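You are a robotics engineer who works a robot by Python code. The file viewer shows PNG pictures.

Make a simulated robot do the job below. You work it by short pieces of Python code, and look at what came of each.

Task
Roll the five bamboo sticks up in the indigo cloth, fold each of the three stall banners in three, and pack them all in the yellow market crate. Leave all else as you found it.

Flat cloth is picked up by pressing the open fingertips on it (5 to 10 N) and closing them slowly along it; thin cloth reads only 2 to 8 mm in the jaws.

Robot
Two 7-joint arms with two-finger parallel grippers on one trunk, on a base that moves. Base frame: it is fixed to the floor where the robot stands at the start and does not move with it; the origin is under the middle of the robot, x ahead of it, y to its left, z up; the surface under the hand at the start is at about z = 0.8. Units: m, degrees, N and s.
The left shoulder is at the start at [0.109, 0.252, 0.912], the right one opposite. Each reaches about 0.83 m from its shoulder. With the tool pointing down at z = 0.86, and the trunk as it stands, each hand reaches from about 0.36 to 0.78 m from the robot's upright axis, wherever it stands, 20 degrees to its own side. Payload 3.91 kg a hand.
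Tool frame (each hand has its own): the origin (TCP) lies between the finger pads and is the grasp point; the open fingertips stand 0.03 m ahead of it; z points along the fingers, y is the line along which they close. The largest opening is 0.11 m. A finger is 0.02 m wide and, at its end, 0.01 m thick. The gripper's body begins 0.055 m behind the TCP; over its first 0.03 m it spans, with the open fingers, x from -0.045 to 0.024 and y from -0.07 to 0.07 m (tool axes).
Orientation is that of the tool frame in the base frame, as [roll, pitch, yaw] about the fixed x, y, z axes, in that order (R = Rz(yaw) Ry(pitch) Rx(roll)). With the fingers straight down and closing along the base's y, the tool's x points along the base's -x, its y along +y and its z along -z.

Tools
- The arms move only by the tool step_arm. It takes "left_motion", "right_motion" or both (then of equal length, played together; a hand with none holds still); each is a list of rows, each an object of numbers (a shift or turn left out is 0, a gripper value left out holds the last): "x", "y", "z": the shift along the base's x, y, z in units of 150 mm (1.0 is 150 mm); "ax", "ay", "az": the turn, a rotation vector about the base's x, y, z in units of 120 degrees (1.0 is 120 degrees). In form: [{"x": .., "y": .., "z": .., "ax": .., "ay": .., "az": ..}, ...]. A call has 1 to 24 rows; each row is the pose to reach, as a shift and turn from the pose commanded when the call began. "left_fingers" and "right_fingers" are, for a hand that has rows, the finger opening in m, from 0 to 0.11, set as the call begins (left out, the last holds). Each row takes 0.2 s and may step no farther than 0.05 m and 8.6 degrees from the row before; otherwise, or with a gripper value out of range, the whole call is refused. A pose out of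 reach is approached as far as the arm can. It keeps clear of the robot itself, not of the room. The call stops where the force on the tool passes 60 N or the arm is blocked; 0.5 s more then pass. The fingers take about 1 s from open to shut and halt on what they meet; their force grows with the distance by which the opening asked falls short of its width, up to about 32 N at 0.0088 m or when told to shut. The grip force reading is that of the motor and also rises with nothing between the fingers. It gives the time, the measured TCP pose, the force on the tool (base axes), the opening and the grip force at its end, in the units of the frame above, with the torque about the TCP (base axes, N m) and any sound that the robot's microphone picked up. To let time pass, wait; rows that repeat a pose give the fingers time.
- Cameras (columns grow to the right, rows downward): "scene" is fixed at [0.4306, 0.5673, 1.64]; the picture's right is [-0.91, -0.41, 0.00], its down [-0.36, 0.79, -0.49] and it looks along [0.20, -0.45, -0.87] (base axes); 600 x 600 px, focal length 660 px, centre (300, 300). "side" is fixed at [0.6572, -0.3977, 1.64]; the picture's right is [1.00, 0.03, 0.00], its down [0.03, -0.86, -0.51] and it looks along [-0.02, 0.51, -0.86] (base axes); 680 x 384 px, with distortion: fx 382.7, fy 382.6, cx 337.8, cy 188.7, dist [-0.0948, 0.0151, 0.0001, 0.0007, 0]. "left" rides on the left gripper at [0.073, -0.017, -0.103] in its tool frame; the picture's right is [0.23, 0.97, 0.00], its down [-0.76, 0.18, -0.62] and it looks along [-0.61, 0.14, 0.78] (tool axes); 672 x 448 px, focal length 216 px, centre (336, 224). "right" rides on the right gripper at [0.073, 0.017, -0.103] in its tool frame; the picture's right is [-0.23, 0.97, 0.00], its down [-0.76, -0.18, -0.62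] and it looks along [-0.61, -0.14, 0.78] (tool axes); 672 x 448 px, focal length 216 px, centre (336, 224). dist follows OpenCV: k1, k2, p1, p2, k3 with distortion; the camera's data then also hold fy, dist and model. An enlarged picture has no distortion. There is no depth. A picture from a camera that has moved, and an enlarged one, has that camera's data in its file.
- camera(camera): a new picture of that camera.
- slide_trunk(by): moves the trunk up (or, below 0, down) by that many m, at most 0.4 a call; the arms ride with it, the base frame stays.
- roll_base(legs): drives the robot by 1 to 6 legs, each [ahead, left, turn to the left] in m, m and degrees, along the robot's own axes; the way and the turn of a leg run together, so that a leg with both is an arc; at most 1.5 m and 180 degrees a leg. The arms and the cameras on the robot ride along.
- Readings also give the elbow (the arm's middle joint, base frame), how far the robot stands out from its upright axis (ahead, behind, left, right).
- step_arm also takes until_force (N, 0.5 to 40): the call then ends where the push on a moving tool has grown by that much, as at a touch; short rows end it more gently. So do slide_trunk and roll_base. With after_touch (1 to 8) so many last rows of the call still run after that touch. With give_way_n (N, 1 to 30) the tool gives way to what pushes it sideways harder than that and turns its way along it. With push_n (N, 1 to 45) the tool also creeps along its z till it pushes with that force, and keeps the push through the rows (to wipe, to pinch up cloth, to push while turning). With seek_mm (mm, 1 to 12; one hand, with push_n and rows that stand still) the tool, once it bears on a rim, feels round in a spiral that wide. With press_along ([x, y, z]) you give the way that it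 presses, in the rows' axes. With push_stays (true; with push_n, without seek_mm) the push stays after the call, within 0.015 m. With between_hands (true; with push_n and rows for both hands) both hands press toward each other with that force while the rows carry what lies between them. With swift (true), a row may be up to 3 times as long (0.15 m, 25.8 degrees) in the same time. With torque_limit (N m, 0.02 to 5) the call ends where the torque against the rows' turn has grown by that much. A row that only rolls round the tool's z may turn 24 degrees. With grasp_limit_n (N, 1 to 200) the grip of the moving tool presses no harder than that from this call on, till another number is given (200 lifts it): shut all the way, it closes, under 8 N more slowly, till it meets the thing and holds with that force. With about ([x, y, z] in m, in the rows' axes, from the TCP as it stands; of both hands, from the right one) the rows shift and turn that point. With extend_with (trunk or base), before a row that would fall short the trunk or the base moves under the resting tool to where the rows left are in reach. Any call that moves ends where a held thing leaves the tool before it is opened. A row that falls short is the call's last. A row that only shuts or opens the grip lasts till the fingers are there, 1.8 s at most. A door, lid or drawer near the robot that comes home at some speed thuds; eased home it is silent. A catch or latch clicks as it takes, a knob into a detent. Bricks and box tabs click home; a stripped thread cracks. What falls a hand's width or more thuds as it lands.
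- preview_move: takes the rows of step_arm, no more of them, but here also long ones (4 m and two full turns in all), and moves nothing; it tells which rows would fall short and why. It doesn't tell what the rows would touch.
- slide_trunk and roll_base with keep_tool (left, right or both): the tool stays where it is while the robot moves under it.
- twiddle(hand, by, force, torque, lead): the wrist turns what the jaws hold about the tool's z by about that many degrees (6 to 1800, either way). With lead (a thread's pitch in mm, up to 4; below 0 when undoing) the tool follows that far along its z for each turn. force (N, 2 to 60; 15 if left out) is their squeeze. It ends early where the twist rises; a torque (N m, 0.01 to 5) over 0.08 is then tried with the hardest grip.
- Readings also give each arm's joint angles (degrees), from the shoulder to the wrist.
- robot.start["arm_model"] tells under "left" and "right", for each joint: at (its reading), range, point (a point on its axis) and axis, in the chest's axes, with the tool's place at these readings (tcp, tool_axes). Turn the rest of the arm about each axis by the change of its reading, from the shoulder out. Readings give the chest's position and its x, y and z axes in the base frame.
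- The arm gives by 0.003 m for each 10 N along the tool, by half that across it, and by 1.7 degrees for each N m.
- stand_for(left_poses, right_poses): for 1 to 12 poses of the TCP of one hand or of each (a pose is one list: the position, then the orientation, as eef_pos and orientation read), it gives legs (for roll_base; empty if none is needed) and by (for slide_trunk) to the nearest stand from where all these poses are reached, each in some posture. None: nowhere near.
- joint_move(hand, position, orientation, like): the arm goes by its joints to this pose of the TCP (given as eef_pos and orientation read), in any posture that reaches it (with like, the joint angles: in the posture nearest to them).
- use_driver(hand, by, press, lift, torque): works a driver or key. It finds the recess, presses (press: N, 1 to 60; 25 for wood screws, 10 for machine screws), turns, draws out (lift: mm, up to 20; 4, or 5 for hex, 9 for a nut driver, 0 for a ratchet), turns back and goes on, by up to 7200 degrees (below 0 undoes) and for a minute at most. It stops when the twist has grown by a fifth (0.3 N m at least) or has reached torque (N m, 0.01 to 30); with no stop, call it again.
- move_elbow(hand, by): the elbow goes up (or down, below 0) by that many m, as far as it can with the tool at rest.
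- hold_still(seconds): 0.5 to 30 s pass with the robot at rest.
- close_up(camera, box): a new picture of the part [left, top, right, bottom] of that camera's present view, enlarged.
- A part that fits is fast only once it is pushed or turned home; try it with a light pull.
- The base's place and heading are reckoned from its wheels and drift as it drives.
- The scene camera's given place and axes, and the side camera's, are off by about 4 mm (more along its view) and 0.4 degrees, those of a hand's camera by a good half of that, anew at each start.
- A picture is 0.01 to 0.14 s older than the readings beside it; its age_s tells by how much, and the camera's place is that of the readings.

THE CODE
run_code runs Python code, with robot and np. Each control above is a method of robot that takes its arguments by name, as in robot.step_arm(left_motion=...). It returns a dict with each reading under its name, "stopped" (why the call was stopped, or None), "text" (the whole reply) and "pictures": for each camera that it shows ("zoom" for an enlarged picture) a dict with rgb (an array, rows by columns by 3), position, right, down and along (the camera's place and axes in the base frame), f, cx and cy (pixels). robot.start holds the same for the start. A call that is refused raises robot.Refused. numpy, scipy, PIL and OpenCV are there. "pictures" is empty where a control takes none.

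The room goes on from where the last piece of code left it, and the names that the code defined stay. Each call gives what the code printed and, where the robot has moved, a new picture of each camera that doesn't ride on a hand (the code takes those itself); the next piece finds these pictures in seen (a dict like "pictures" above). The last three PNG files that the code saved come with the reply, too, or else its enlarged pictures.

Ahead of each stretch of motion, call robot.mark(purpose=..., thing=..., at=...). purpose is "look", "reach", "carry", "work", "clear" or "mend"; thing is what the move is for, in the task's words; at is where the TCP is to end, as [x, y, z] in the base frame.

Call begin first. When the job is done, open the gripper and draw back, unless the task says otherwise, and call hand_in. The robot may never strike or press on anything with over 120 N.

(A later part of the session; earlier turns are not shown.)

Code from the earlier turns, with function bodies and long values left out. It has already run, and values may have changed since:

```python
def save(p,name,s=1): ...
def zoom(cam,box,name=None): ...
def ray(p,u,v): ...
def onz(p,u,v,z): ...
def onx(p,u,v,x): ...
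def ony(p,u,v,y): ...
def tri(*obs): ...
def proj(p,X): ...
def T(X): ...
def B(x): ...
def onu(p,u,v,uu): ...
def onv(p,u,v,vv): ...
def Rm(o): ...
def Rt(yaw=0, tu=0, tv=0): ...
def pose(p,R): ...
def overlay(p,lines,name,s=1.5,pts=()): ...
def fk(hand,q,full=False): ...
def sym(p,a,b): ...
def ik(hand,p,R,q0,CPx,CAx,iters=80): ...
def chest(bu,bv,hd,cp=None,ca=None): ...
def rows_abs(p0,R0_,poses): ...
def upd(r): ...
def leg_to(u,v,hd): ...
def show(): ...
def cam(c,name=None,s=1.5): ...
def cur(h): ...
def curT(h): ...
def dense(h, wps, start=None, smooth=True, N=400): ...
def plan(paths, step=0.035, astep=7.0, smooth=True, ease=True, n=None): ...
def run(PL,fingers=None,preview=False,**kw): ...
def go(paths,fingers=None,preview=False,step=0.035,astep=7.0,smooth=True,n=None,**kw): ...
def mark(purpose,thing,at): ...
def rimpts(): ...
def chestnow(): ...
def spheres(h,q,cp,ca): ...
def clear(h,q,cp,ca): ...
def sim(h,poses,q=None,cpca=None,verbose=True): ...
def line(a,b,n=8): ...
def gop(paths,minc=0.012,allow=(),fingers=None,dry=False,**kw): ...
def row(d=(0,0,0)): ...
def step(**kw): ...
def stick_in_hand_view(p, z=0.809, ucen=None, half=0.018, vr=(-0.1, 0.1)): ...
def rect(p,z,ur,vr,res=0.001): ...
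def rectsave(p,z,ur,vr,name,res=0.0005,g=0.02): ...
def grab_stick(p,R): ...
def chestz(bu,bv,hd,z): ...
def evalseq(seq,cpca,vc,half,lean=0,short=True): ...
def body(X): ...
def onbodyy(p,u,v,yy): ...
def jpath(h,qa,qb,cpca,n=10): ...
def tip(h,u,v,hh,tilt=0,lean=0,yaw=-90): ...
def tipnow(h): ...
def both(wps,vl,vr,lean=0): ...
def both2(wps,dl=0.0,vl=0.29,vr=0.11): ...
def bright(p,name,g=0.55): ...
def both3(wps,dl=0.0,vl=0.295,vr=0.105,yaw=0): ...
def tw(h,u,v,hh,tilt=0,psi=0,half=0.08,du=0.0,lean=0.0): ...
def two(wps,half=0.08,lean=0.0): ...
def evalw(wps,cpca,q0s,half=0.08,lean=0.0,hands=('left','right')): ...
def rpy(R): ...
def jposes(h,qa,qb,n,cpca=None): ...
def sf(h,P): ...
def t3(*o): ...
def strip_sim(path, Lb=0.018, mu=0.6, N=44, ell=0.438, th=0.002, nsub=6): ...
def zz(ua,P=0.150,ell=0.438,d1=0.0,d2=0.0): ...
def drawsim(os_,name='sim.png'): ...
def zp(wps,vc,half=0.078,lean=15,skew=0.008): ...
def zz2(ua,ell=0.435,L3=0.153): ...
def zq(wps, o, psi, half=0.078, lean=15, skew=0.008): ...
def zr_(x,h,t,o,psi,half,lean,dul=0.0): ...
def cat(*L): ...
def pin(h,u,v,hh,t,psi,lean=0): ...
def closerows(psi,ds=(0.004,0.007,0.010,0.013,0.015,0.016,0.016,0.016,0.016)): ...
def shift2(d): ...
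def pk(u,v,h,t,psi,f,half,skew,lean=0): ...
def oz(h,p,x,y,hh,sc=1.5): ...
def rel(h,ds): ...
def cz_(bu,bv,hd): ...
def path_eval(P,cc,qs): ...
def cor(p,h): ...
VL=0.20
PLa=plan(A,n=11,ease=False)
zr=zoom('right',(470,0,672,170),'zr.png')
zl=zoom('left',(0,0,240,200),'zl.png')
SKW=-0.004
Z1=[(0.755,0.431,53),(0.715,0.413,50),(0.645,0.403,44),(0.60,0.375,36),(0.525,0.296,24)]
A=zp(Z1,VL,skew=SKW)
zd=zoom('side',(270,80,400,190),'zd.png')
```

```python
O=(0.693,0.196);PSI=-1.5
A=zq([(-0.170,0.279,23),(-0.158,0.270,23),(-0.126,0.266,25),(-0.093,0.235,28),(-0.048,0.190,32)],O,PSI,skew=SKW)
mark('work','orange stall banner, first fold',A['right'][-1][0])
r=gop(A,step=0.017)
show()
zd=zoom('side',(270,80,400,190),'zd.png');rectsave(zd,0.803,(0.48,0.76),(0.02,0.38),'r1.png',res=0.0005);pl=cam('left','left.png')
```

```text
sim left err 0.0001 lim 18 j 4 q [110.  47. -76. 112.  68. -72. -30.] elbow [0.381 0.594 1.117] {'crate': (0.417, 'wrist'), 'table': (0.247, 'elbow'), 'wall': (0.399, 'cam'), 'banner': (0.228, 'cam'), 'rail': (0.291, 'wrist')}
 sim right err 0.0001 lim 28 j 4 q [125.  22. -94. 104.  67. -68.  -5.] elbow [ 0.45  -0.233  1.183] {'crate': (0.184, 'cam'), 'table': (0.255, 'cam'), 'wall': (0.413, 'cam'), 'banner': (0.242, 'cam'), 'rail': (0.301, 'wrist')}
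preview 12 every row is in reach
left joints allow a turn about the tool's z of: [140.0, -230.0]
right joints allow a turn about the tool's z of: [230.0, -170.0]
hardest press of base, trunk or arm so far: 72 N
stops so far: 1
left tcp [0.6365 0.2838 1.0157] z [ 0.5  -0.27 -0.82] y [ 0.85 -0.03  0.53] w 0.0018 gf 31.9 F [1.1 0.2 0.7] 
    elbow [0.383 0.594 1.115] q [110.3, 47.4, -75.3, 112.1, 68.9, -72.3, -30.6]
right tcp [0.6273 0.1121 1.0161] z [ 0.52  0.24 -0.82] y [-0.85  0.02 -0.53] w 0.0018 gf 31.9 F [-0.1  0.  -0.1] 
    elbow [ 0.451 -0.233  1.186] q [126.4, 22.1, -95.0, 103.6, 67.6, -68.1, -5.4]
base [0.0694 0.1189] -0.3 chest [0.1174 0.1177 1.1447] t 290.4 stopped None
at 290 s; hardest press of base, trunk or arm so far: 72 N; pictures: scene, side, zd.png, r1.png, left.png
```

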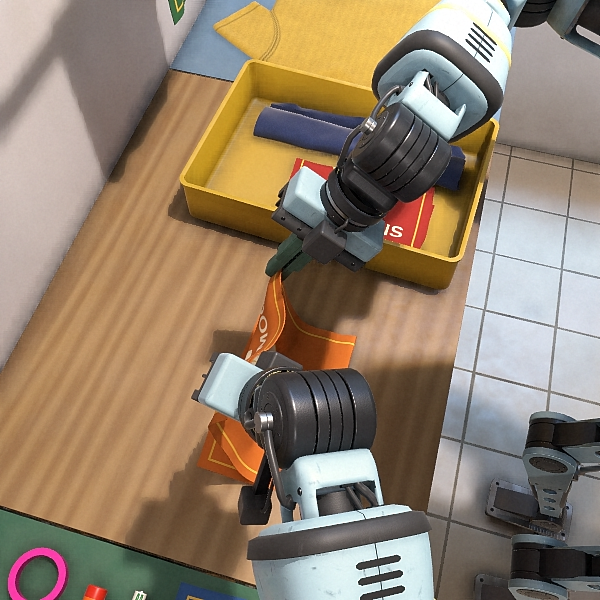

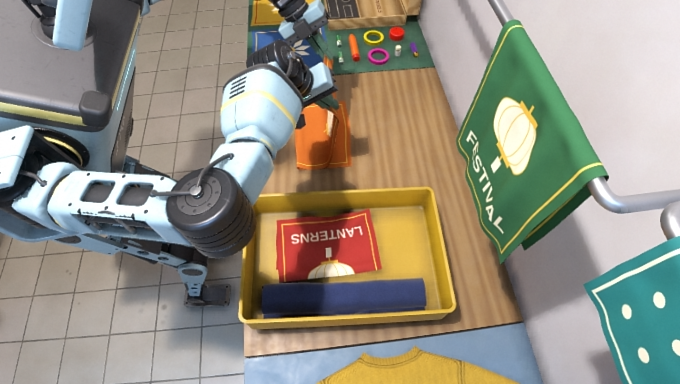

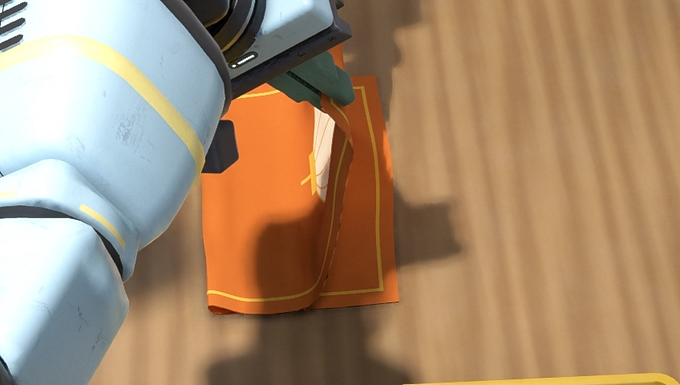

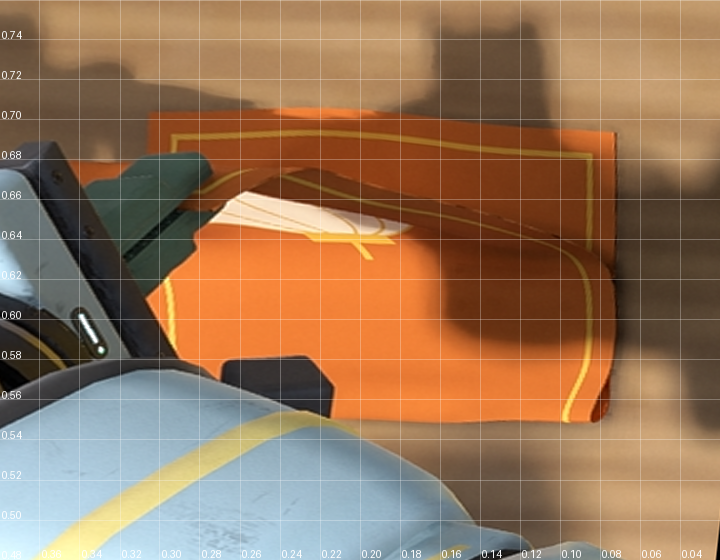

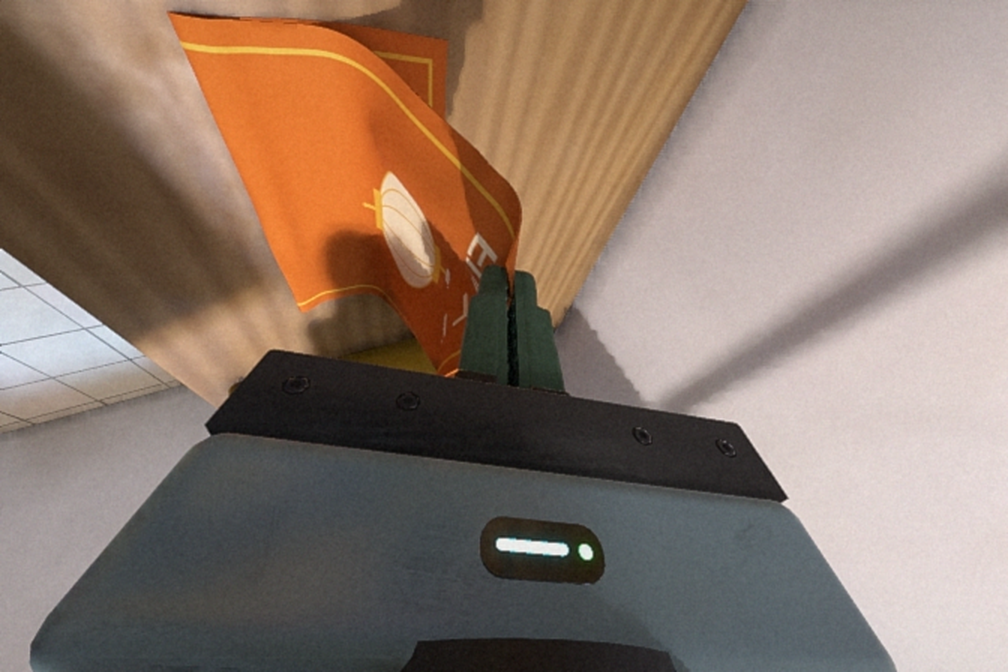

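```python
print(oz('left',pl,169,14,0.007),oz('left',pl,447,40,0.002),oz('left',pl,301,311,0.007))
A=zq([(0.005,0.140,30),(0.021,0.120,28),(0.005,0.111,28),(-0.028,0.107,30),(-0.064,0.077,33,0.4),(-0.119,0.021,38,0.9)],O,PSI,skew=SKW)
mark('work','orange stall banner, second fold',A['right'][-1][0])
r=gop(A,step=0.016)
show()
zd=zoom('side',(270,80,400,190),'zd.png');rectsave(zd,0.806,(0.48,0.76),(0.02,0.38),'r1.png',res=0.0005);pl=cam('left','left.png')
```

```text
[0.548, 0.314] [0.696, 0.313] [0.543, 0.084]
 sim left err 0.0002 lim 19 j 4 q [ 87.  54. -85. 125.  31. -59. -14.] elbow [0.33  0.62  1.029] {'crate': (0.329, 'wrist'), 'table': (0.076, 'cam'), 'wall': (0.326, 'wrist'), 'banner': (0.153, 'wrist'), 'rail': (0.264, 'wrist')}
 sim right err 0.0002 lim 29 j 4 q [ 109.   21. -108.  115.   31.  -69.   17.] elbow [ 0.45  -0.228  1.08 ] {'crate': (0.035, 'cam'), 'table': (0.079, 'cam'), 'wall': (0.337, 'wrist'), 'banner': (0.164, 'wrist'), 'rail': (0.272, 'wrist')}
preview 19 every row is in reach
left joints allow a turn about the tool's z of: [210.0, -260.0]
right joints allow a turn about the tool's z of: [230.0, -240.0]
hardest press of base, trunk or arm so far: 72 N
stops so far: 1
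left tcp [0.5605 0.285  0.8442] z [ 0.59 -0.27 -0.76] y [ 0.79 -0.01  0.62] w 0.0018 gf 32.0 F [1.1 0.1 1. ] 
    elbow [0.329 0.619 1.029] q [86.4, 53.5, -84.6, 125.2, 30.7, -59.4, -13.3]
right tcp [0.5562 0.1133 0.8475] z [ 0.6   0.24 -0.76] y [-0.79  0.03 -0.62] w 0.0018 gf 31.8 F [-0.1  0.   0.1] 
    elbow [ 0.449 -0.229  1.077] q [107.1, 21.4, -107.1, 114.9, 30.5, -69.3, 16.9]
base [0.0695 0.1189] -0.3 chest [0.1169 0.1175 1.1474] t 294.7 stopped None
at 295 s; hardest press of base, trunk or arm so far: 72 N; pictures: scene, side, zd.png, r1.png, left.png
```

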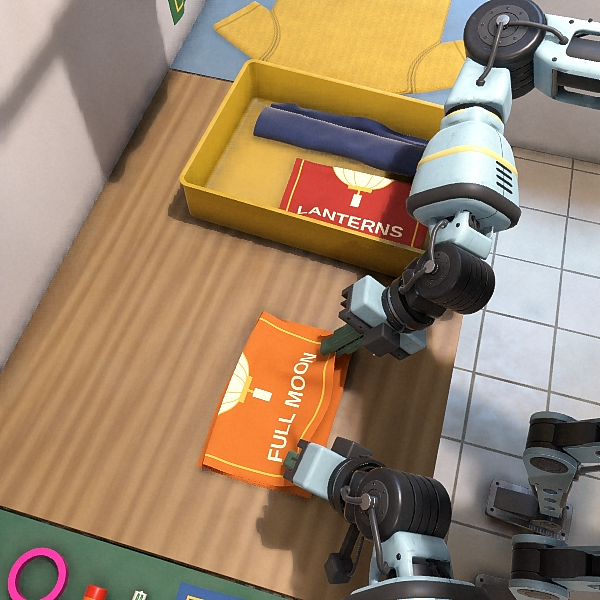

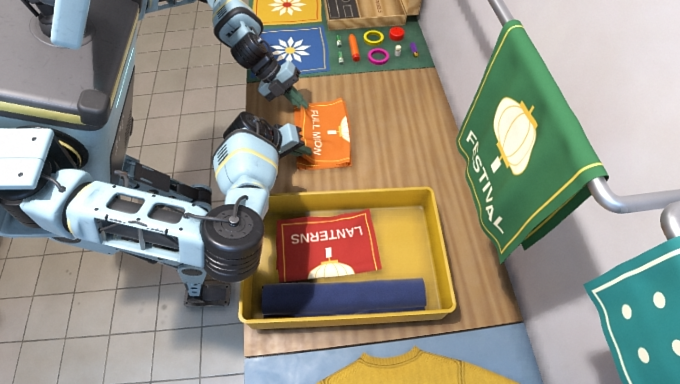

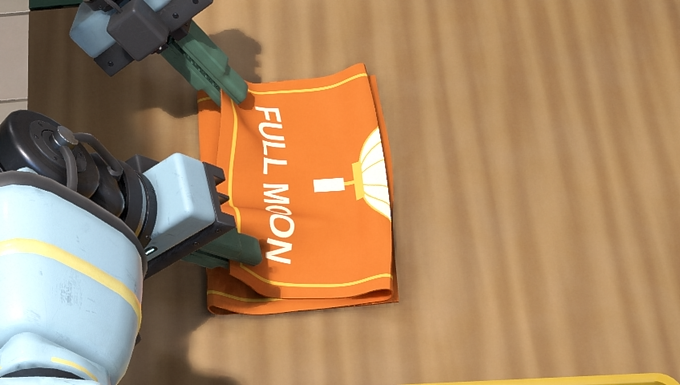

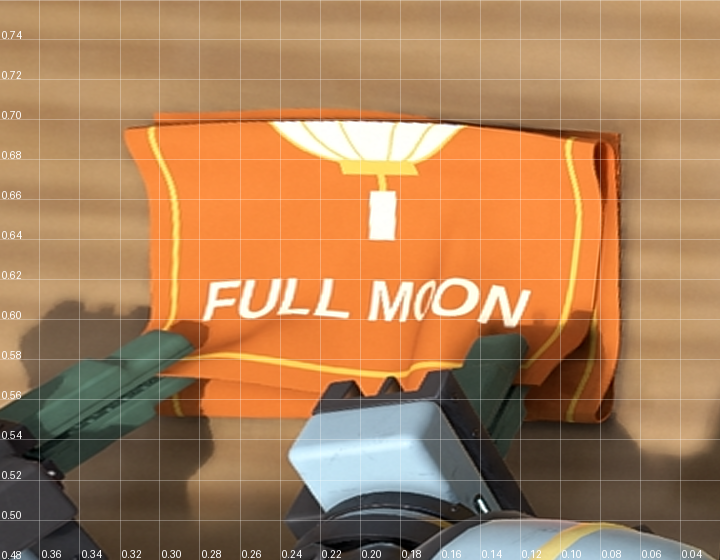

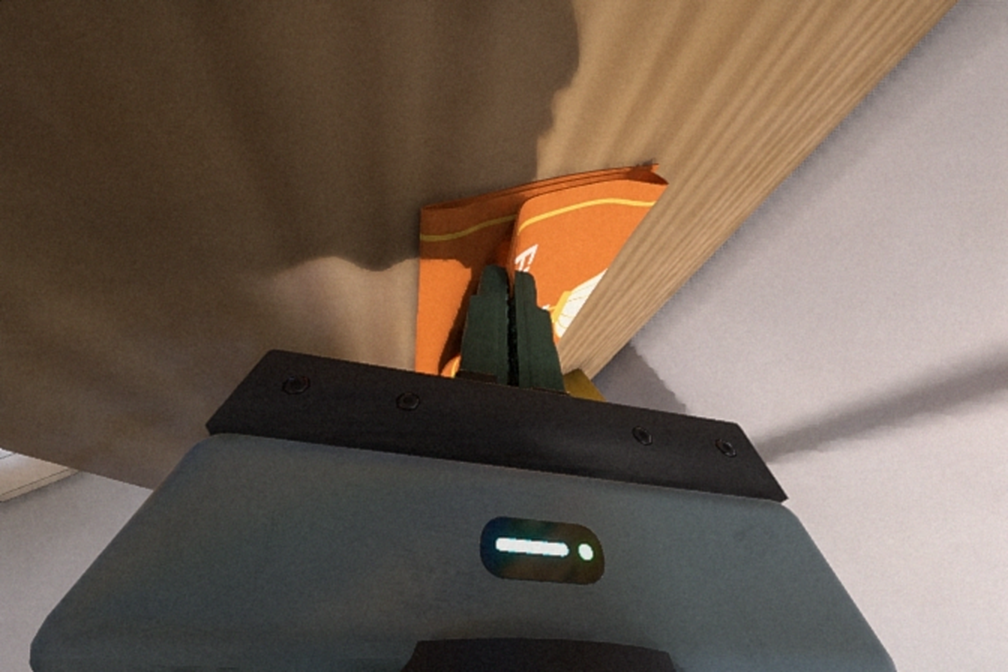

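```python
A=zq([(-0.127,0.020,38,1.0)],O,PSI,skew=-0.006)
r=gop(A,n=2)
A=cat(zr_(-0.143,0.038,34,O,PSI,0.079,13,-0.002),zr_(-0.148,0.052,20,O,PSI,0.076,7),zr_(-0.134,0.042,3,O,PSI,0.073,1))
mark('clear','orange stall banner, folded',A['right'][-1][0])
r=gop(A,step=0.014,astep=6,fingers={'left':0.036,'right':0.036},grasp_limit_n=200)
show()
zd=zoom('side',(270,80,400,190));rectsave(zd,0.806,(0.48,0.76),(0.02,0.38),'r1.png',res=0.0005);pl=cam('left','left.png');pr=cam('right','right.png')
```

```text
sim left err 0.0 lim 17 j 4 q [ 86.  54. -85. 127.  30. -60. -13.] elbow [0.325 0.621 1.028] {'crate': (0.329, 'wrist'), 'table': (0.074, 'cam'), 'wall': (0.486, 'cam'), 'banner': (0.347, 'wrist'), 'rail': (0.476, 'wrist')}
 sim right err 0.0 lim 28 j 4 q [ 107.   21. -107.  116.   30.  -70.   17.] elbow [ 0.448 -0.229  1.076] {'crate': (0.034, 'cam'), 'table': (0.078, 'cam'), 'wall': (0.485, 'elbow'), 'banner': (0.313, 'elbow'), 'rail': (0.407, 'elbow')}
preview 2 every row is in reach
left joints allow a turn about the tool's z of: [210.0, -260.0]
right joints allow a turn about the tool's z of: [230.0, -240.0]
hardest press of base, trunk or arm so far: 72 N
stops so far: 1
 sim left err 0.0 lim 15 j 4 q [101.  38. -83. 106.  75. -89. -24.] elbow [0.407 0.549 1.064] {'crate': (0.307, 'wrist'), 'table': (0.082, 'cam'), 'wall': (0.391, 'wrist'), 'banner': (0.223, 'wrist'), 'rail': (0.345, 'wrist')}
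 sim right err 0.0002 lim 26 j 4 q [112.  11. -97.  91.  83. -81.  -8.] elbow [ 0.465 -0.172  1.109] {'crate': (0.038, 'cam'), 'table': (0.086, 'cam'), 'wall': (0.399, 'wrist'), 'banner': (0.23, 'wrist'), 'rail': (0.349, 'wrist')}
preview 9 every row is in reach
left joints allow a turn about the tool's z of: [150.0, -210.0]
right joints allow a turn about the tool's z of: [180.0, -160.0]
hardest press of base, trunk or arm so far: 72 N
stops so far: 1
left tcp [0.5625 0.2725 0.8723] z [ 0.06 -0.02 -1.  ] y [ 1.   -0.03  0.06] w 0.036 gf 0.0 F [-0.2  0.   0.2] 
    elbow [0.407 0.55  1.064] q [100.4, 37.7, -82.7, 105.9, 74.5, -88.4, -24.3]
right tcp [0.5545 0.1263 0.8761] z [ 0.05  0.02 -1.  ] y [-1.    0.02 -0.05] w 0.036 gf 0.0 F [-0.3 -0.2  0.2] 
    elbow [ 0.464 -0.173  1.107] q [111.6, 11.7, -96.4, 91.6, 82.1, -81.0, -8.2]
base [0.0694 0.1189] -0.3 chest [0.1166 0.1177 1.1479] t 298.1 stopped None
at 298 s; hardest press of base, trunk or arm so far: 72 N; pictures: scene, side, r1.png, left.png, right.png
```

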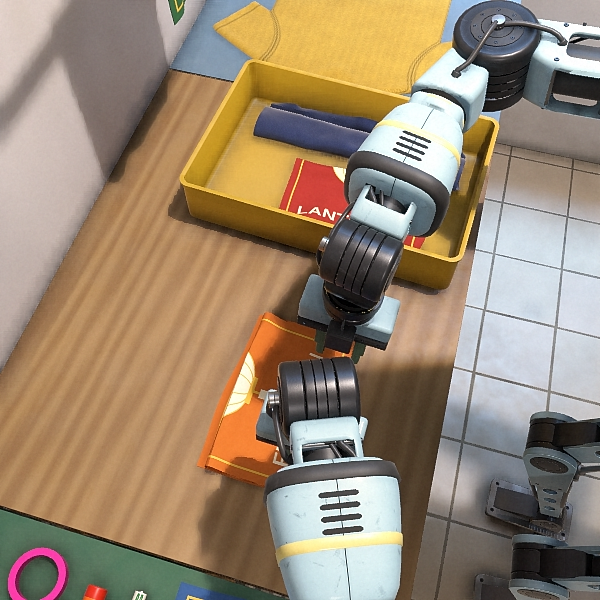

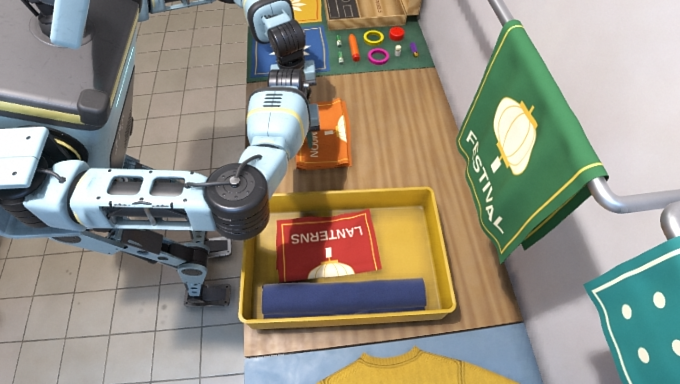

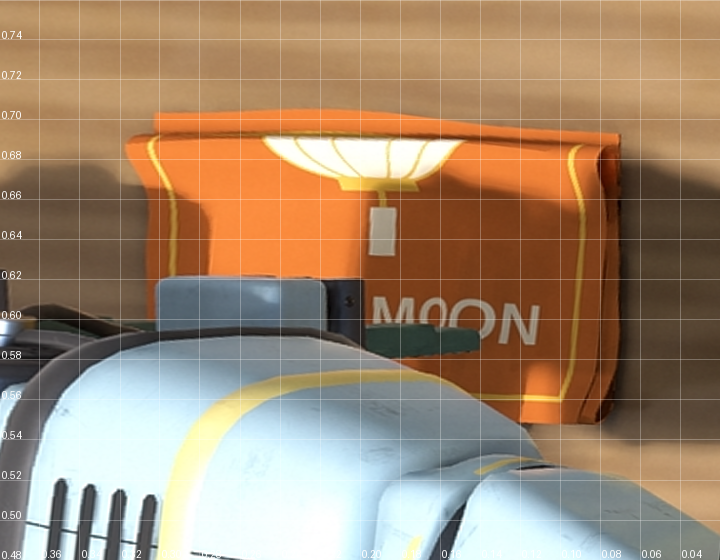

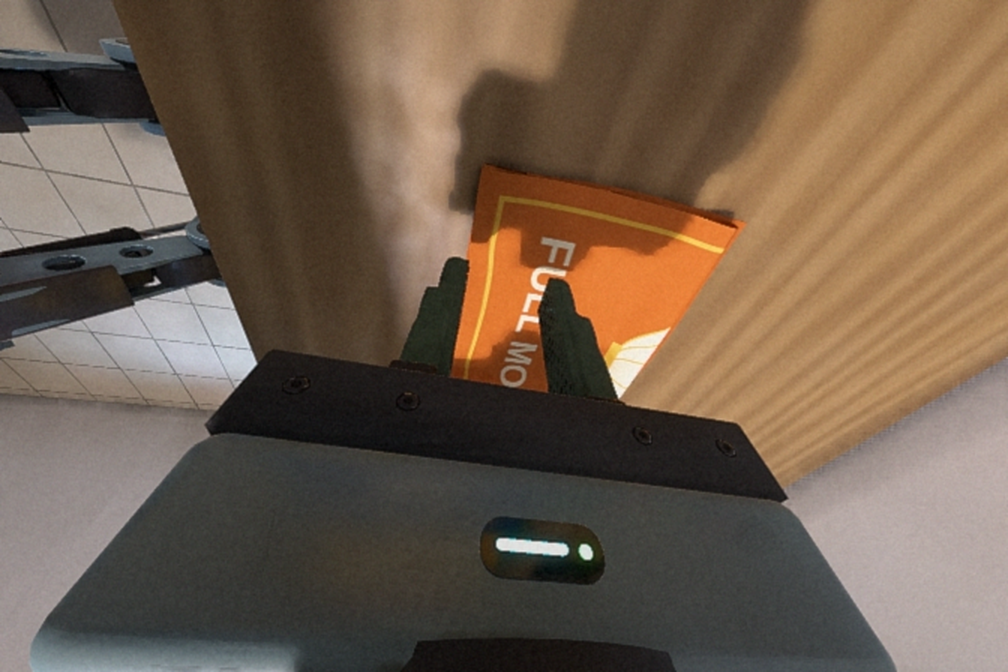

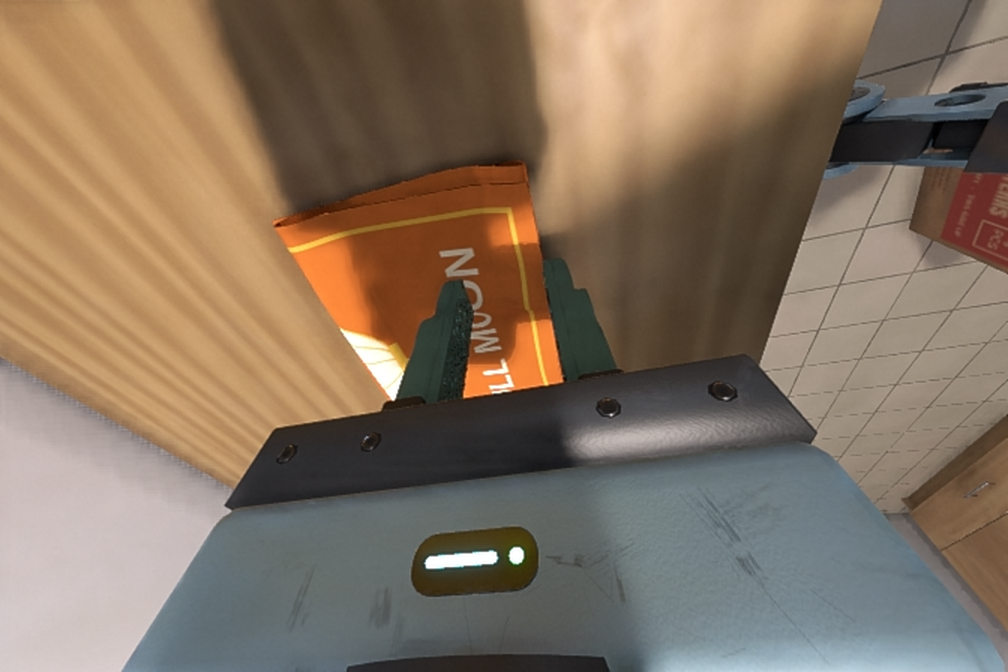

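```python
EL=[oz('left',pl,x,y,0.010) for x,y in[(483,166),(473,225),(466,290),(454,365)]];ER=[oz('right',pr,x,y,0.010) for x,y in[(526,164),(536,225),(547,290),(560,370)]];print(EL,ER)
vl,vr=0.271,0.127
ul=np.interp(vl,[e[1] for e in EL][::-1],[e[0] for e in EL][::-1]);ur=np.interp(vr,[e[1] for e in ER],[e[0] for e in ER]);print(ul,ur)
OP=0.036
G={h:[pin(h,uu+OP/2-0.004,vv,hh,0.5,-1.5) for hh in(0.022,0.005)] for h,uu,vv in(('left',ul,vl),('right',ur,vr))}
mark('reach','orange stall banner, folded',G['right'][-1][0])
r=gop(G,step=0.014)
r=step(left_motion=[row()]*4,right_motion=[row()]*4,push_n=7)
show();print(tipnow('left'),tipnow('right'))
zl=zoom('left',(240,100,450,290),'zl.png'); zr=zoom('right',(230,100,440,290),'zr.png')
```

```text
[[0.544, 0.313], [0.544, 0.285], [0.545, 0.246], [0.544, 0.183]] [[0.537, 0.087], [0.537, 0.115], [0.538, 0.155], [0.54, 0.224]]
0.5443589743589744 0.5373
 sim left err 0.0002 lim 26 j 6 q [ 98.  36. -85. 102.  73. -87. -26.] elbow [0.409 0.539 1.048] {'crate': (0.285, 'wrist'), 'table': (0.117, 'cam'), 'wall': (0.385, 'wrist'), 'banner': (0.22, 'wrist'), 'rail': (0.349, 'wrist')}
 sim right err 0.0002 lim 33 j 2 q [108.  10. -98.  88.  82. -80.  -9.] elbow [ 0.463 -0.164  1.087] {'crate': (0.09, 'cam'), 'table': (0.121, 'cam'), 'wall': (0.396, 'wrist'), 'banner': (0.23, 'wrist'), 'rail': (0.353, 'wrist')}
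preview 4 every row is in reach
left joints allow a turn about the tool's z of: [150.0, -210.0]
right joints allow a turn about the tool's z of: [180.0, -160.0]
hardest press of base, trunk or arm so far: 72 N
stops so far: 1
left tcp [0.5628 0.2712 0.831 ] z [ 0.01  0.   -1.  ] y [ 1.   -0.02  0.01] w 0.036 gf 0.1 F [-0.2  1.1  7.6] 
    elbow [0.41  0.538 1.049] q [98.0, 35.5, -85.9, 101.1, 73.2, -86.2, -25.5]
right tcp [0.5516 0.1274 0.834 ] z [ 0.02 -0.   -1.  ] y [-1.    0.03 -0.02] w 0.036 gf 0.0 F [-0.7 -1.2  7.7] 
    elbow [ 0.463 -0.161  1.087] q [108.5, 9.5, -99.6, 87.3, 81.4, -78.9, -9.1]
base [0.0694 0.1189] -0.3 chest [0.1155 0.1177 1.1477] t 300.4 stopped None
[0.5592 0.2713 0.0015] [0.5521 0.1273 0.0004]
at 300 s; hardest press of base, trunk or arm so far: 72 N; pictures: scene, side, zl.png, zr.png
```

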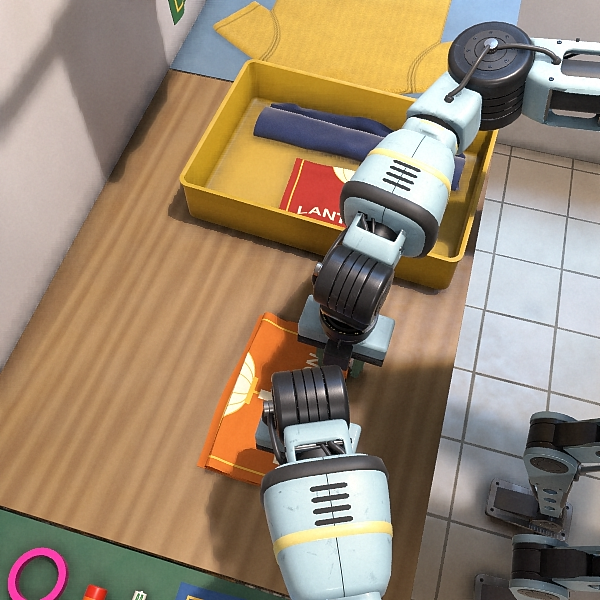

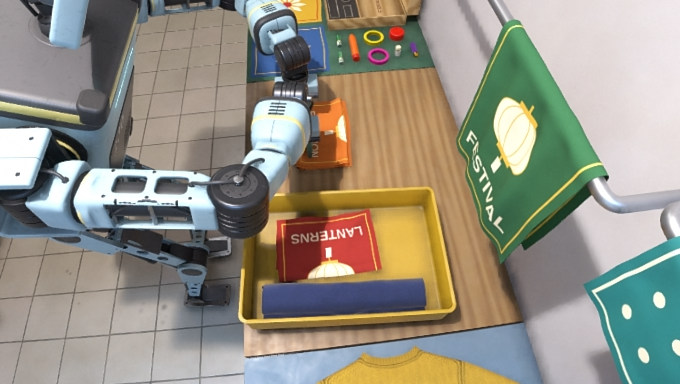

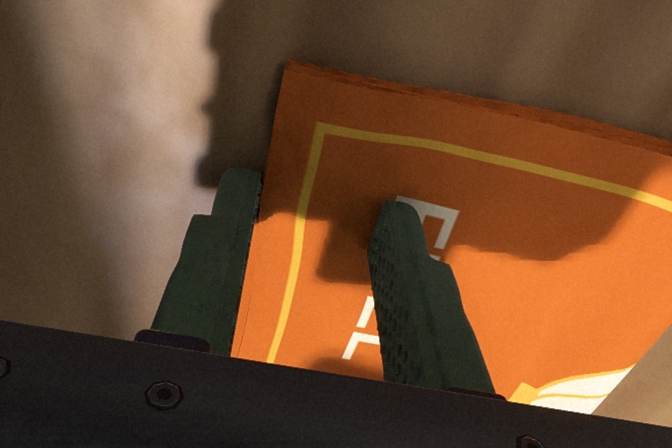

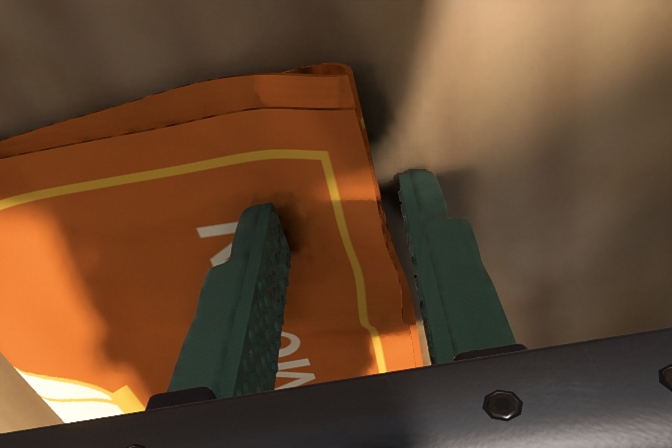

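```python
cr_=closerows(-1.5,(0.004,0.007,0.010,0.013,0.015,0.016,0.016,0.016))
r=step(left_motion=cr_,right_motion=cr_,left_fingers=0.0,right_fingers=0.0,grasp_limit_n=18,push_n=7)
show();print(tipnow('left'),tipnow('right'))
zl=zoom('left',(240,100,450,290),'zl.png'); zr=zoom('right',(230,100,440,290),'zr.png')
```

```text
left tcp [0.578  0.2706 0.8312] z [ 0.01 -0.   -1.  ] y [ 1.   -0.02  0.01] w 0.0024 gf 19.4 F [-2.   0.6  7.7] 
    elbow [0.414 0.531 1.049] q [98.3, 34.2, -85.4, 97.4, 73.8, -85.9, -28.1]
right tcp [0.5673 0.1268 0.8344] z [ 0.01 -0.   -1.  ] y [-1.    0.03 -0.01] w 0.003 gf 16.9 F [-1.4  1.   5.3] 
    elbow [ 0.463 -0.158  1.086] q [108.3, 8.9, -98.8, 83.6, 82.2, -79.0, -12.3]
base [0.071  0.1187] 0.1 chest [0.1155 0.1178 1.1475] t 302.5 stopped None
[0.5743 0.2706 0.0017] [0.5676 0.1268 0.0008]
at 303 s; hardest press of base, trunk or arm so far: 72 N; pictures: scene, side, zl.png, zr.png
```

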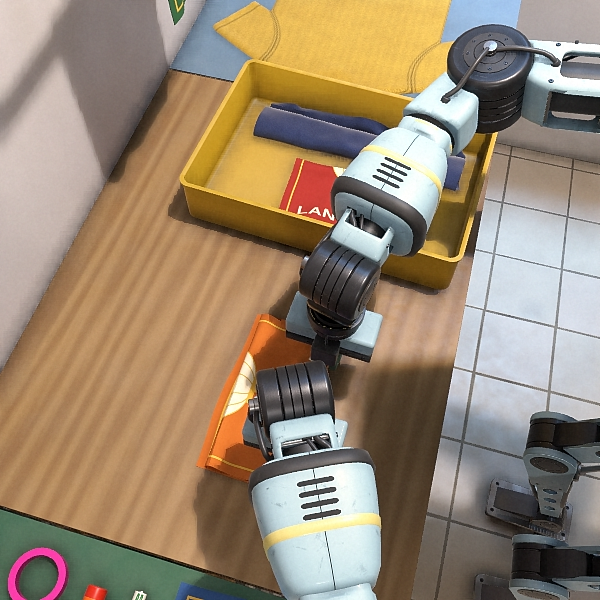

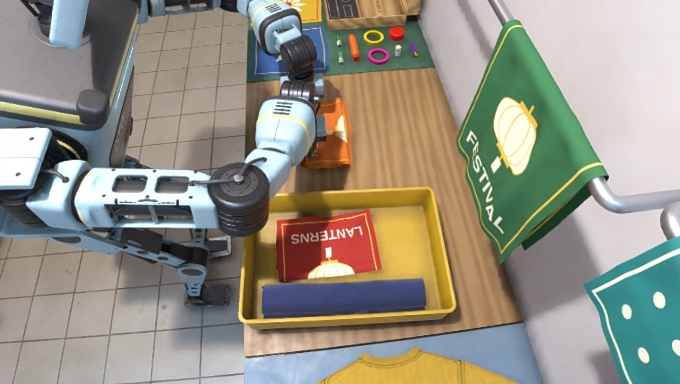

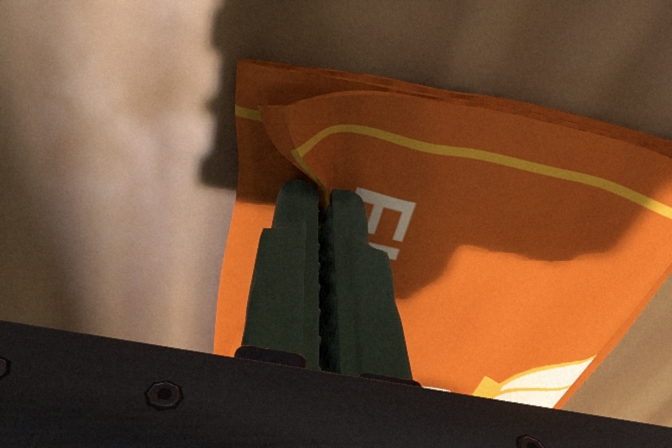

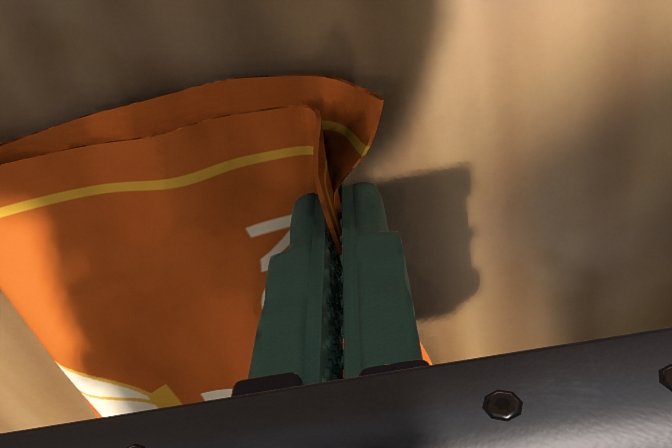

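```python
print([oz('left',zl,x,y,0.003,1) for x,y in[(238,62),(234,200),(222,270),(215,345)]])
W=[pin('left',0.567,0.271,0.008,2.5,-1.5),pin('left',0.560,0.271,0.010,4.5,-1.5),pin('left',0.560,0.271,0.004,4.5,-1.5)]
mark('mend','orange stall banner, left grip',W[-1][0])
PLa={'left':[(B(p),R) for p,R in[W[0],W[1],W[1],W[2]]]}
r=run(PLa,fingers={'left':0.04},grasp_limit_n=200)
r=step(left_motion=[row()]*4,push_n=7)
show();print(tipnow('left'),tipnow('right'))
zl=zoom('left',(240,100,450,290),'zl.png')
```

```text
[[0.548, 0.309], [0.551, 0.271], [0.55, 0.246], [0.551, 0.212]]
left joints allow a turn about the tool's z of: [150.0, -210.0]
hardest press of base, trunk or arm so far: 72 N
stops so far: 1
left tcp [0.562  0.2711 0.8303] z [ 0.07  0.   -1.  ] y [ 1.   -0.03  0.07] w 0.0408 gf 1.0 F [-2.2  0.6  9.2] 
    elbow [0.406 0.543 1.047] q [97.4, 36.5, -85.9, 103.8, 69.8, -85.1, -23.8]
right tcp [0.5676 0.1269 0.8344] z [ 0.01 -0.   -1.  ] y [-1.    0.03 -0.01] w 0.003 gf 17.1 F [-0.5 -0.   5.1] 
    elbow [ 0.464 -0.157  1.086] q [108.3, 8.9, -98.9, 83.5, 82.1, -79.0, -12.3]
base [0.0709 0.1186] 0.1 chest [0.1156 0.1177 1.1476] t 304.8 stopped None
[0.56   0.2711 0.0009] [0.568  0.1269 0.0008]
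at 305 s; hardest press of base, trunk or arm so far: 72 N; pictures: scene, side, zl.png
```

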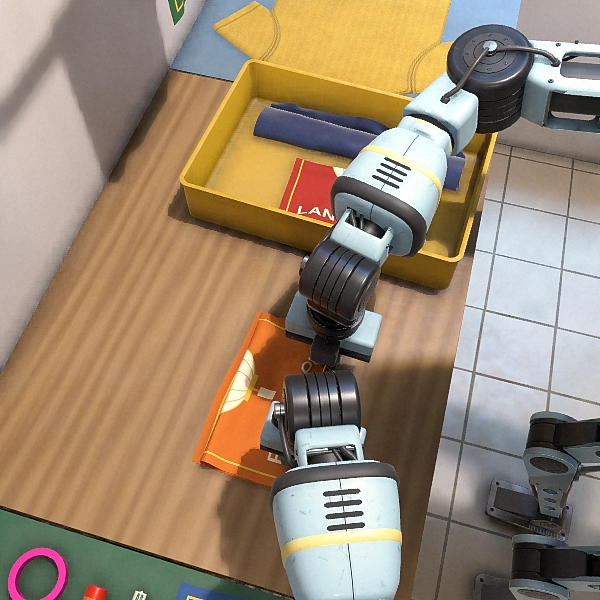

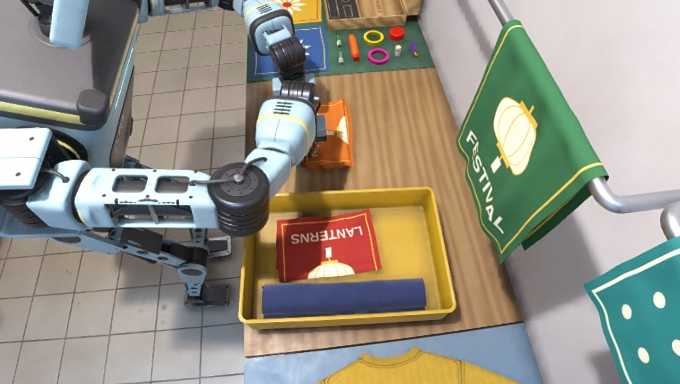

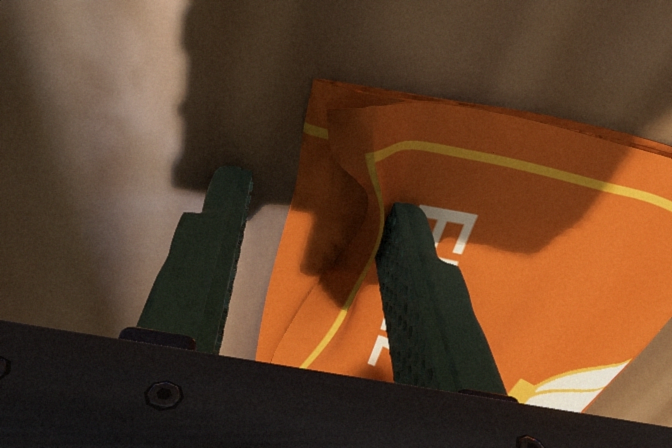

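```python
r=step(left_motion=closerows(-1.5,(0.005,0.008,0.011,0.014,0.017,0.019,0.019,0.019,0.019)),left_fingers=0.0,grasp_limit_n=18,push_n=7)
show();print(tipnow('left'),tipnow('right'))
zl=zoom('left',(240,100,450,290),'zl.png'); zr=zoom('right',(230,100,440,290),'zr.png')
```

```text
left tcp [0.5822 0.2702 0.8308] z [ 0.08  0.   -1.  ] y [ 1.   -0.03  0.08] w 0.006 gf 18.4 F [0.2 0.8 7.4] 
    elbow [0.411 0.535 1.047] q [97.9, 34.8, -85.5, 99.6, 69.6, -84.6, -26.5]
right tcp [0.5677 0.1269 0.8344] z [ 0.01 -0.   -1.  ] y [-1.    0.03 -0.01] w 0.003 gf 17.1 F [-0.7 -0.1  6.2] 
    elbow [ 0.464 -0.157  1.086] q [108.3, 8.9, -98.9, 83.5, 82.1, -79.0, -12.3]
base [0.071  0.1187] 0.1 chest [0.1158 0.1178 1.1476] t 306.8 stopped None
[0.5806 0.2703 0.0014] [0.5681 0.1269 0.0008]
at 308 s; hardest press of base, trunk or arm so far: 72 N; pictures: scene, side, zl.png, zr.png
```

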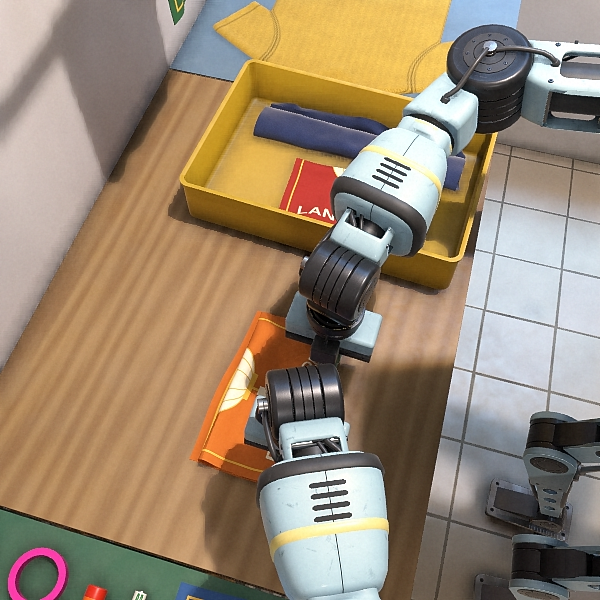

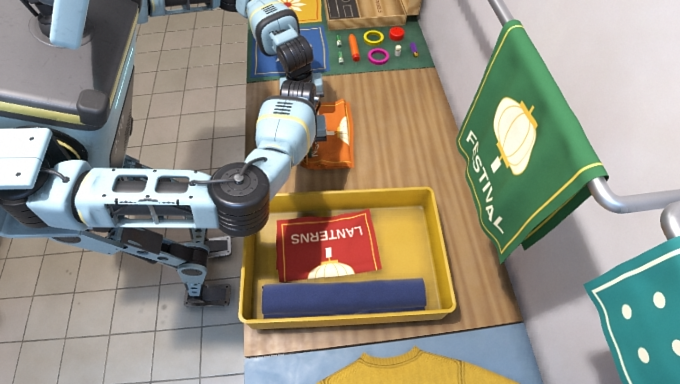

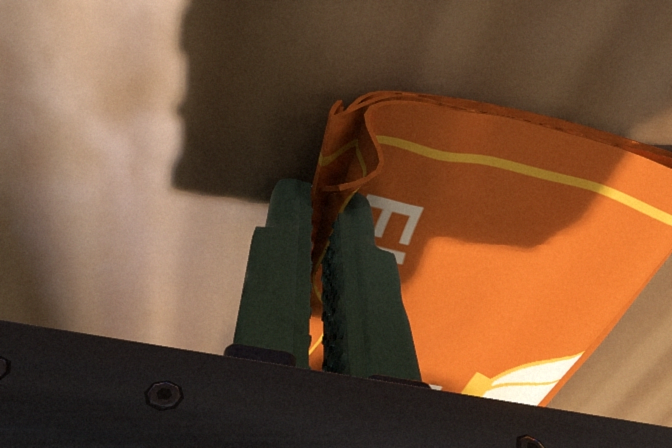

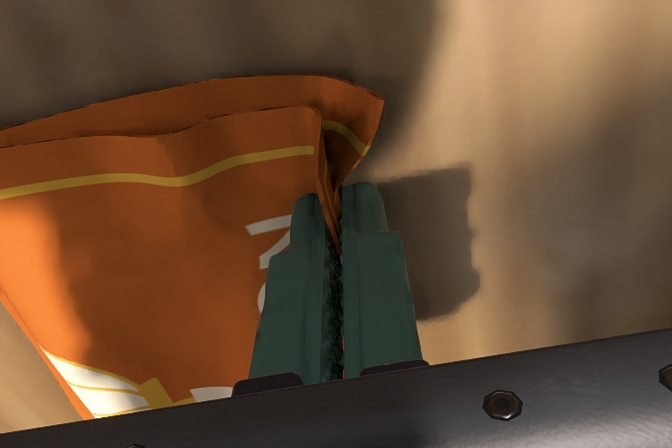

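```python
HF,SK=0.0712,0.004
A=cat(pk(0.592,0.197,0.055,4,-3.5,0.8,HF,SK))
mark('carry','orange stall banner into the yellow crate',A['right'][-1][0])
r=gop(A,step=0.016)
show()
zl=zoom('left',(220,80,470,290),'zl.png'); zr=zoom('right',(210,80,460,290),'zr.png')
```

```text
sim left err 0.0001 lim 26 j 6 q [103.  34. -83.  97.  75. -89. -31.] elbow [0.421 0.529 1.073] {'crate': (0.286, 'wrist'), 'table': (0.12, 'cam'), 'wall': (0.358, 'wrist'), 'banner': (0.188, 'wrist'), 'rail': (0.313, 'wrist')}
 sim right err 0.0002 lim 32 j 2 q [113.  10. -96.  85.  84. -82. -10.] elbow [ 0.465 -0.161  1.117] {'crate': (0.093, 'cam'), 'table': (0.125, 'cam'), 'wall': (0.374, 'wrist'), 'banner': (0.203, 'wrist'), 'rail': (0.321, 'wrist')}
preview 5 every row is in reach
left joints allow a turn about the tool's z of: [140.0, -210.0]
right joints allow a turn about the tool's z of: [180.0, -160.0]
hardest press of base, trunk or arm so far: 72 N
stops so far: 1
left tcp [0.5993 0.2679 0.8809] z [ 0.06 -0.01 -1.  ] y [ 1.   -0.06  0.06] w 0.006 gf 17.8 F [ 0.1  0.2 -0.1] 
    elbow [0.421 0.529 1.07 ] q [102.3, 33.7, -82.1, 97.3, 75.1, -89.4, -30.8]
right tcp [0.5841 0.126  0.8859] z [ 0.07 -0.   -1.  ] y [-1.    0.06 -0.07] w 0.003 gf 17.0 F [-0.2 -0.1  0.1] 
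    elbow [ 0.466 -0.161  1.113] q [112.7, 9.6, -95.6, 84.9, 82.9, -82.6, -10.6]
base [0.0709 0.1186] 0.1 chest [0.1168 0.1174 1.1473] t 308.9 stopped None
at 309 s; hardest press of base, trunk or arm so far: 72 N; pictures: scene, side, zl.png, zr.png
```

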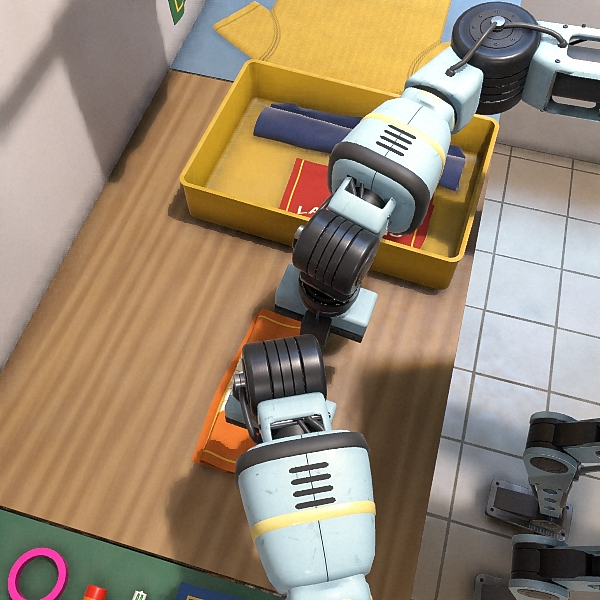

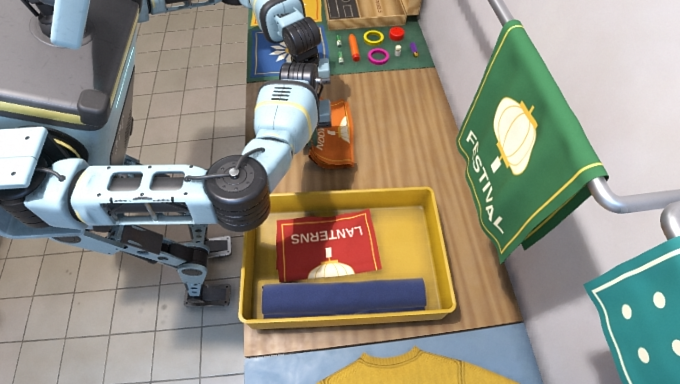

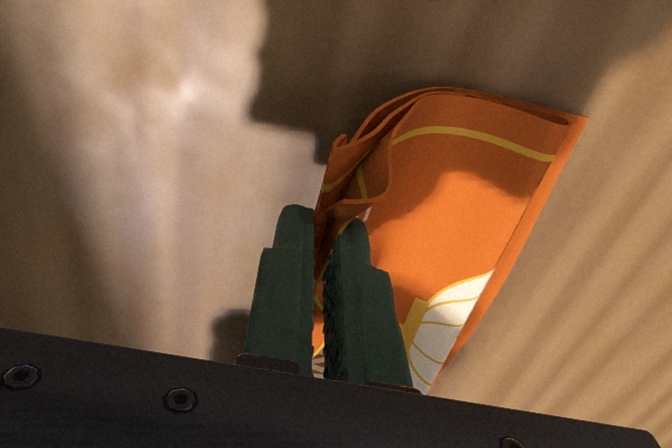

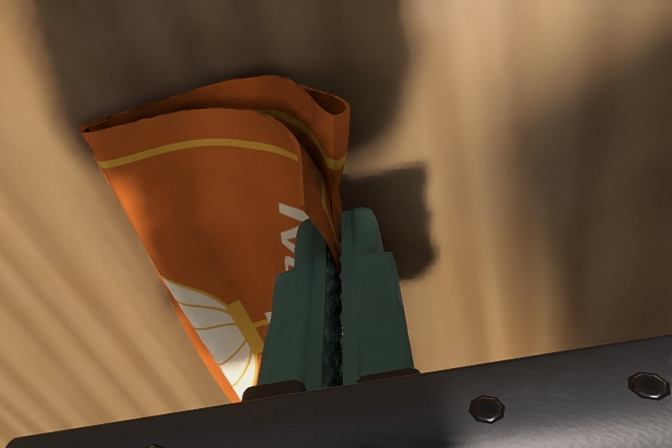

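```python
A=cat(pk(0.615,0.192,0.13,9,-5,0.2,HF,SK),pk(0.60,0.165,0.245,12,-16,0,HF,SK))
r=gop(A,step=0.024)
r=upd(robot.roll_base(legs=[leg_to(0.10,-0.025,-22)]));print(r['stopped']);show()
A=cat(pk(0.595,-0.225,0.22,8,-70,0,HF,SK),pk(0.595,-0.252,0.185,5,-90,0,HF,SK))
r=gop(A,step=0.025,astep=6)
show()
pl=cam('left','left.png');pr=cam('right','right.png');zd=zoom('side',(230,170,470,340),'zd.png')
```

```text
sim left err 0.0002 lim 15 j 6 q [ 119.   29.  -73.   95.   85. -100.  -41.] elbow [0.44  0.504 1.162] {'crate': (0.313, 'wrist'), 'table': (0.174, 'cam'), 'wall': (0.351, 'wrist'), 'banner': (0.178, 'wrist'), 'rail': (0.221, 'wrist')}
 sim right err 0.0002 lim 17 j 6 q [131.  14. -86.  92.  92. -98.   4.] elbow [ 0.454 -0.185  1.222] {'crate': (0.133, 'cam'), 'table': (0.18, 'cam'), 'wall': (0.368, 'wrist'), 'banner': (0.195, 'wrist'), 'rail': (0.253, 'wrist')}
preview 10 every row is in reach
left joints allow a turn about the tool's z of: [130.0, -210.0]
right joints allow a turn about the tool's z of: [170.0, -170.0]
hardest press of base, trunk or arm so far: 72 N
stops so far: 1
None
left tcp [ 0.6512 -0.1163  1.0711] z [ 0.16 -0.12 -0.98] y [ 0.78 -0.6   0.21] w 0.006 gf 17.7 F [0.3 0.2 0. ] 
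    elbow [0.584 0.199 1.164] q [119.9, 29.0, -74.0, 95.2, 85.1, -99.7, -40.8]
right tcp [ 0.5604 -0.2285  1.0792] z [ 0.16 -0.13 -0.98] y [-0.78  0.6  -0.21] w 0.003 gf 16.8 F [-0.1  0.   0. ] 
    elbow [ 0.343 -0.448  1.227] q [131.9, 13.8, -87.2, 92.2, 93.2, -96.8, 4.2]
base [ 0.0998 -0.0264] -21.6 chest [ 0.1421 -0.0426  1.1474] t 313.9 stopped None
 sim left err 0.0002 lim 16 j 6 q [ 118.    3.  -79.   55.   86.  -95. -106.] elbow [0.557 0.05  1.151] {'crate': (0.217, 'elbow'), 'table': (0.281, 'elbow'), 'wall': (0.235, 'cam'), 'banner': (0.062, 'cam'), 'rail': (0.159, 'wrist')}
 sim right err 0.0002 lim 17 j 6 q [127.  19. -91.  98.  98. -95.  57.] elbow [ 0.333 -0.475  1.199] {'crate': (0.226, 'cam'), 'table': (0.302, 'cam'), 'wall': (0.419, 'wrist'), 'banner': (0.246, 'wrist'), 'rail': (0.27, 'wrist')}
preview 10 every row is in reach
left joints allow a turn about the tool's z of: [60.0, -280.0]
right joints allow a turn about the tool's z of: [140.0, -230.0]
hardest press of base, trunk or arm so far: 72 N
stops so far: 1
left tcp [ 0.6707 -0.2487  1.0122] z [ 0.01 -0.09 -1.  ] y [-0.   -1.    0.09] w 0.0057 gf 17.3 F [-0.2  0.2  0.1] 
    elbow [0.557 0.051 1.149] q [117.0, 3.0, -77.6, 55.9, 84.5, -95.5, -106.0]
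right tcp [ 0.5236 -0.249   1.0201] z [-0.   -0.08 -1.  ] y [ 0.    1.   -0.08] w 0.003 gf 16.9 F [-0.2  0.   0.1] 
    elbow [ 0.334 -0.475  1.196] q [126.5, 18.9, -90.4, 97.8, 97.2, -95.7, 57.3]
base [ 0.0997 -0.0265] -21.6 chest [ 0.1415 -0.0428  1.1487] t 317.4 stopped None
at 318 s; hardest press of base, trunk or arm so far: 72 N; pictures: scene, side, left.png, right.png, zd.png
```

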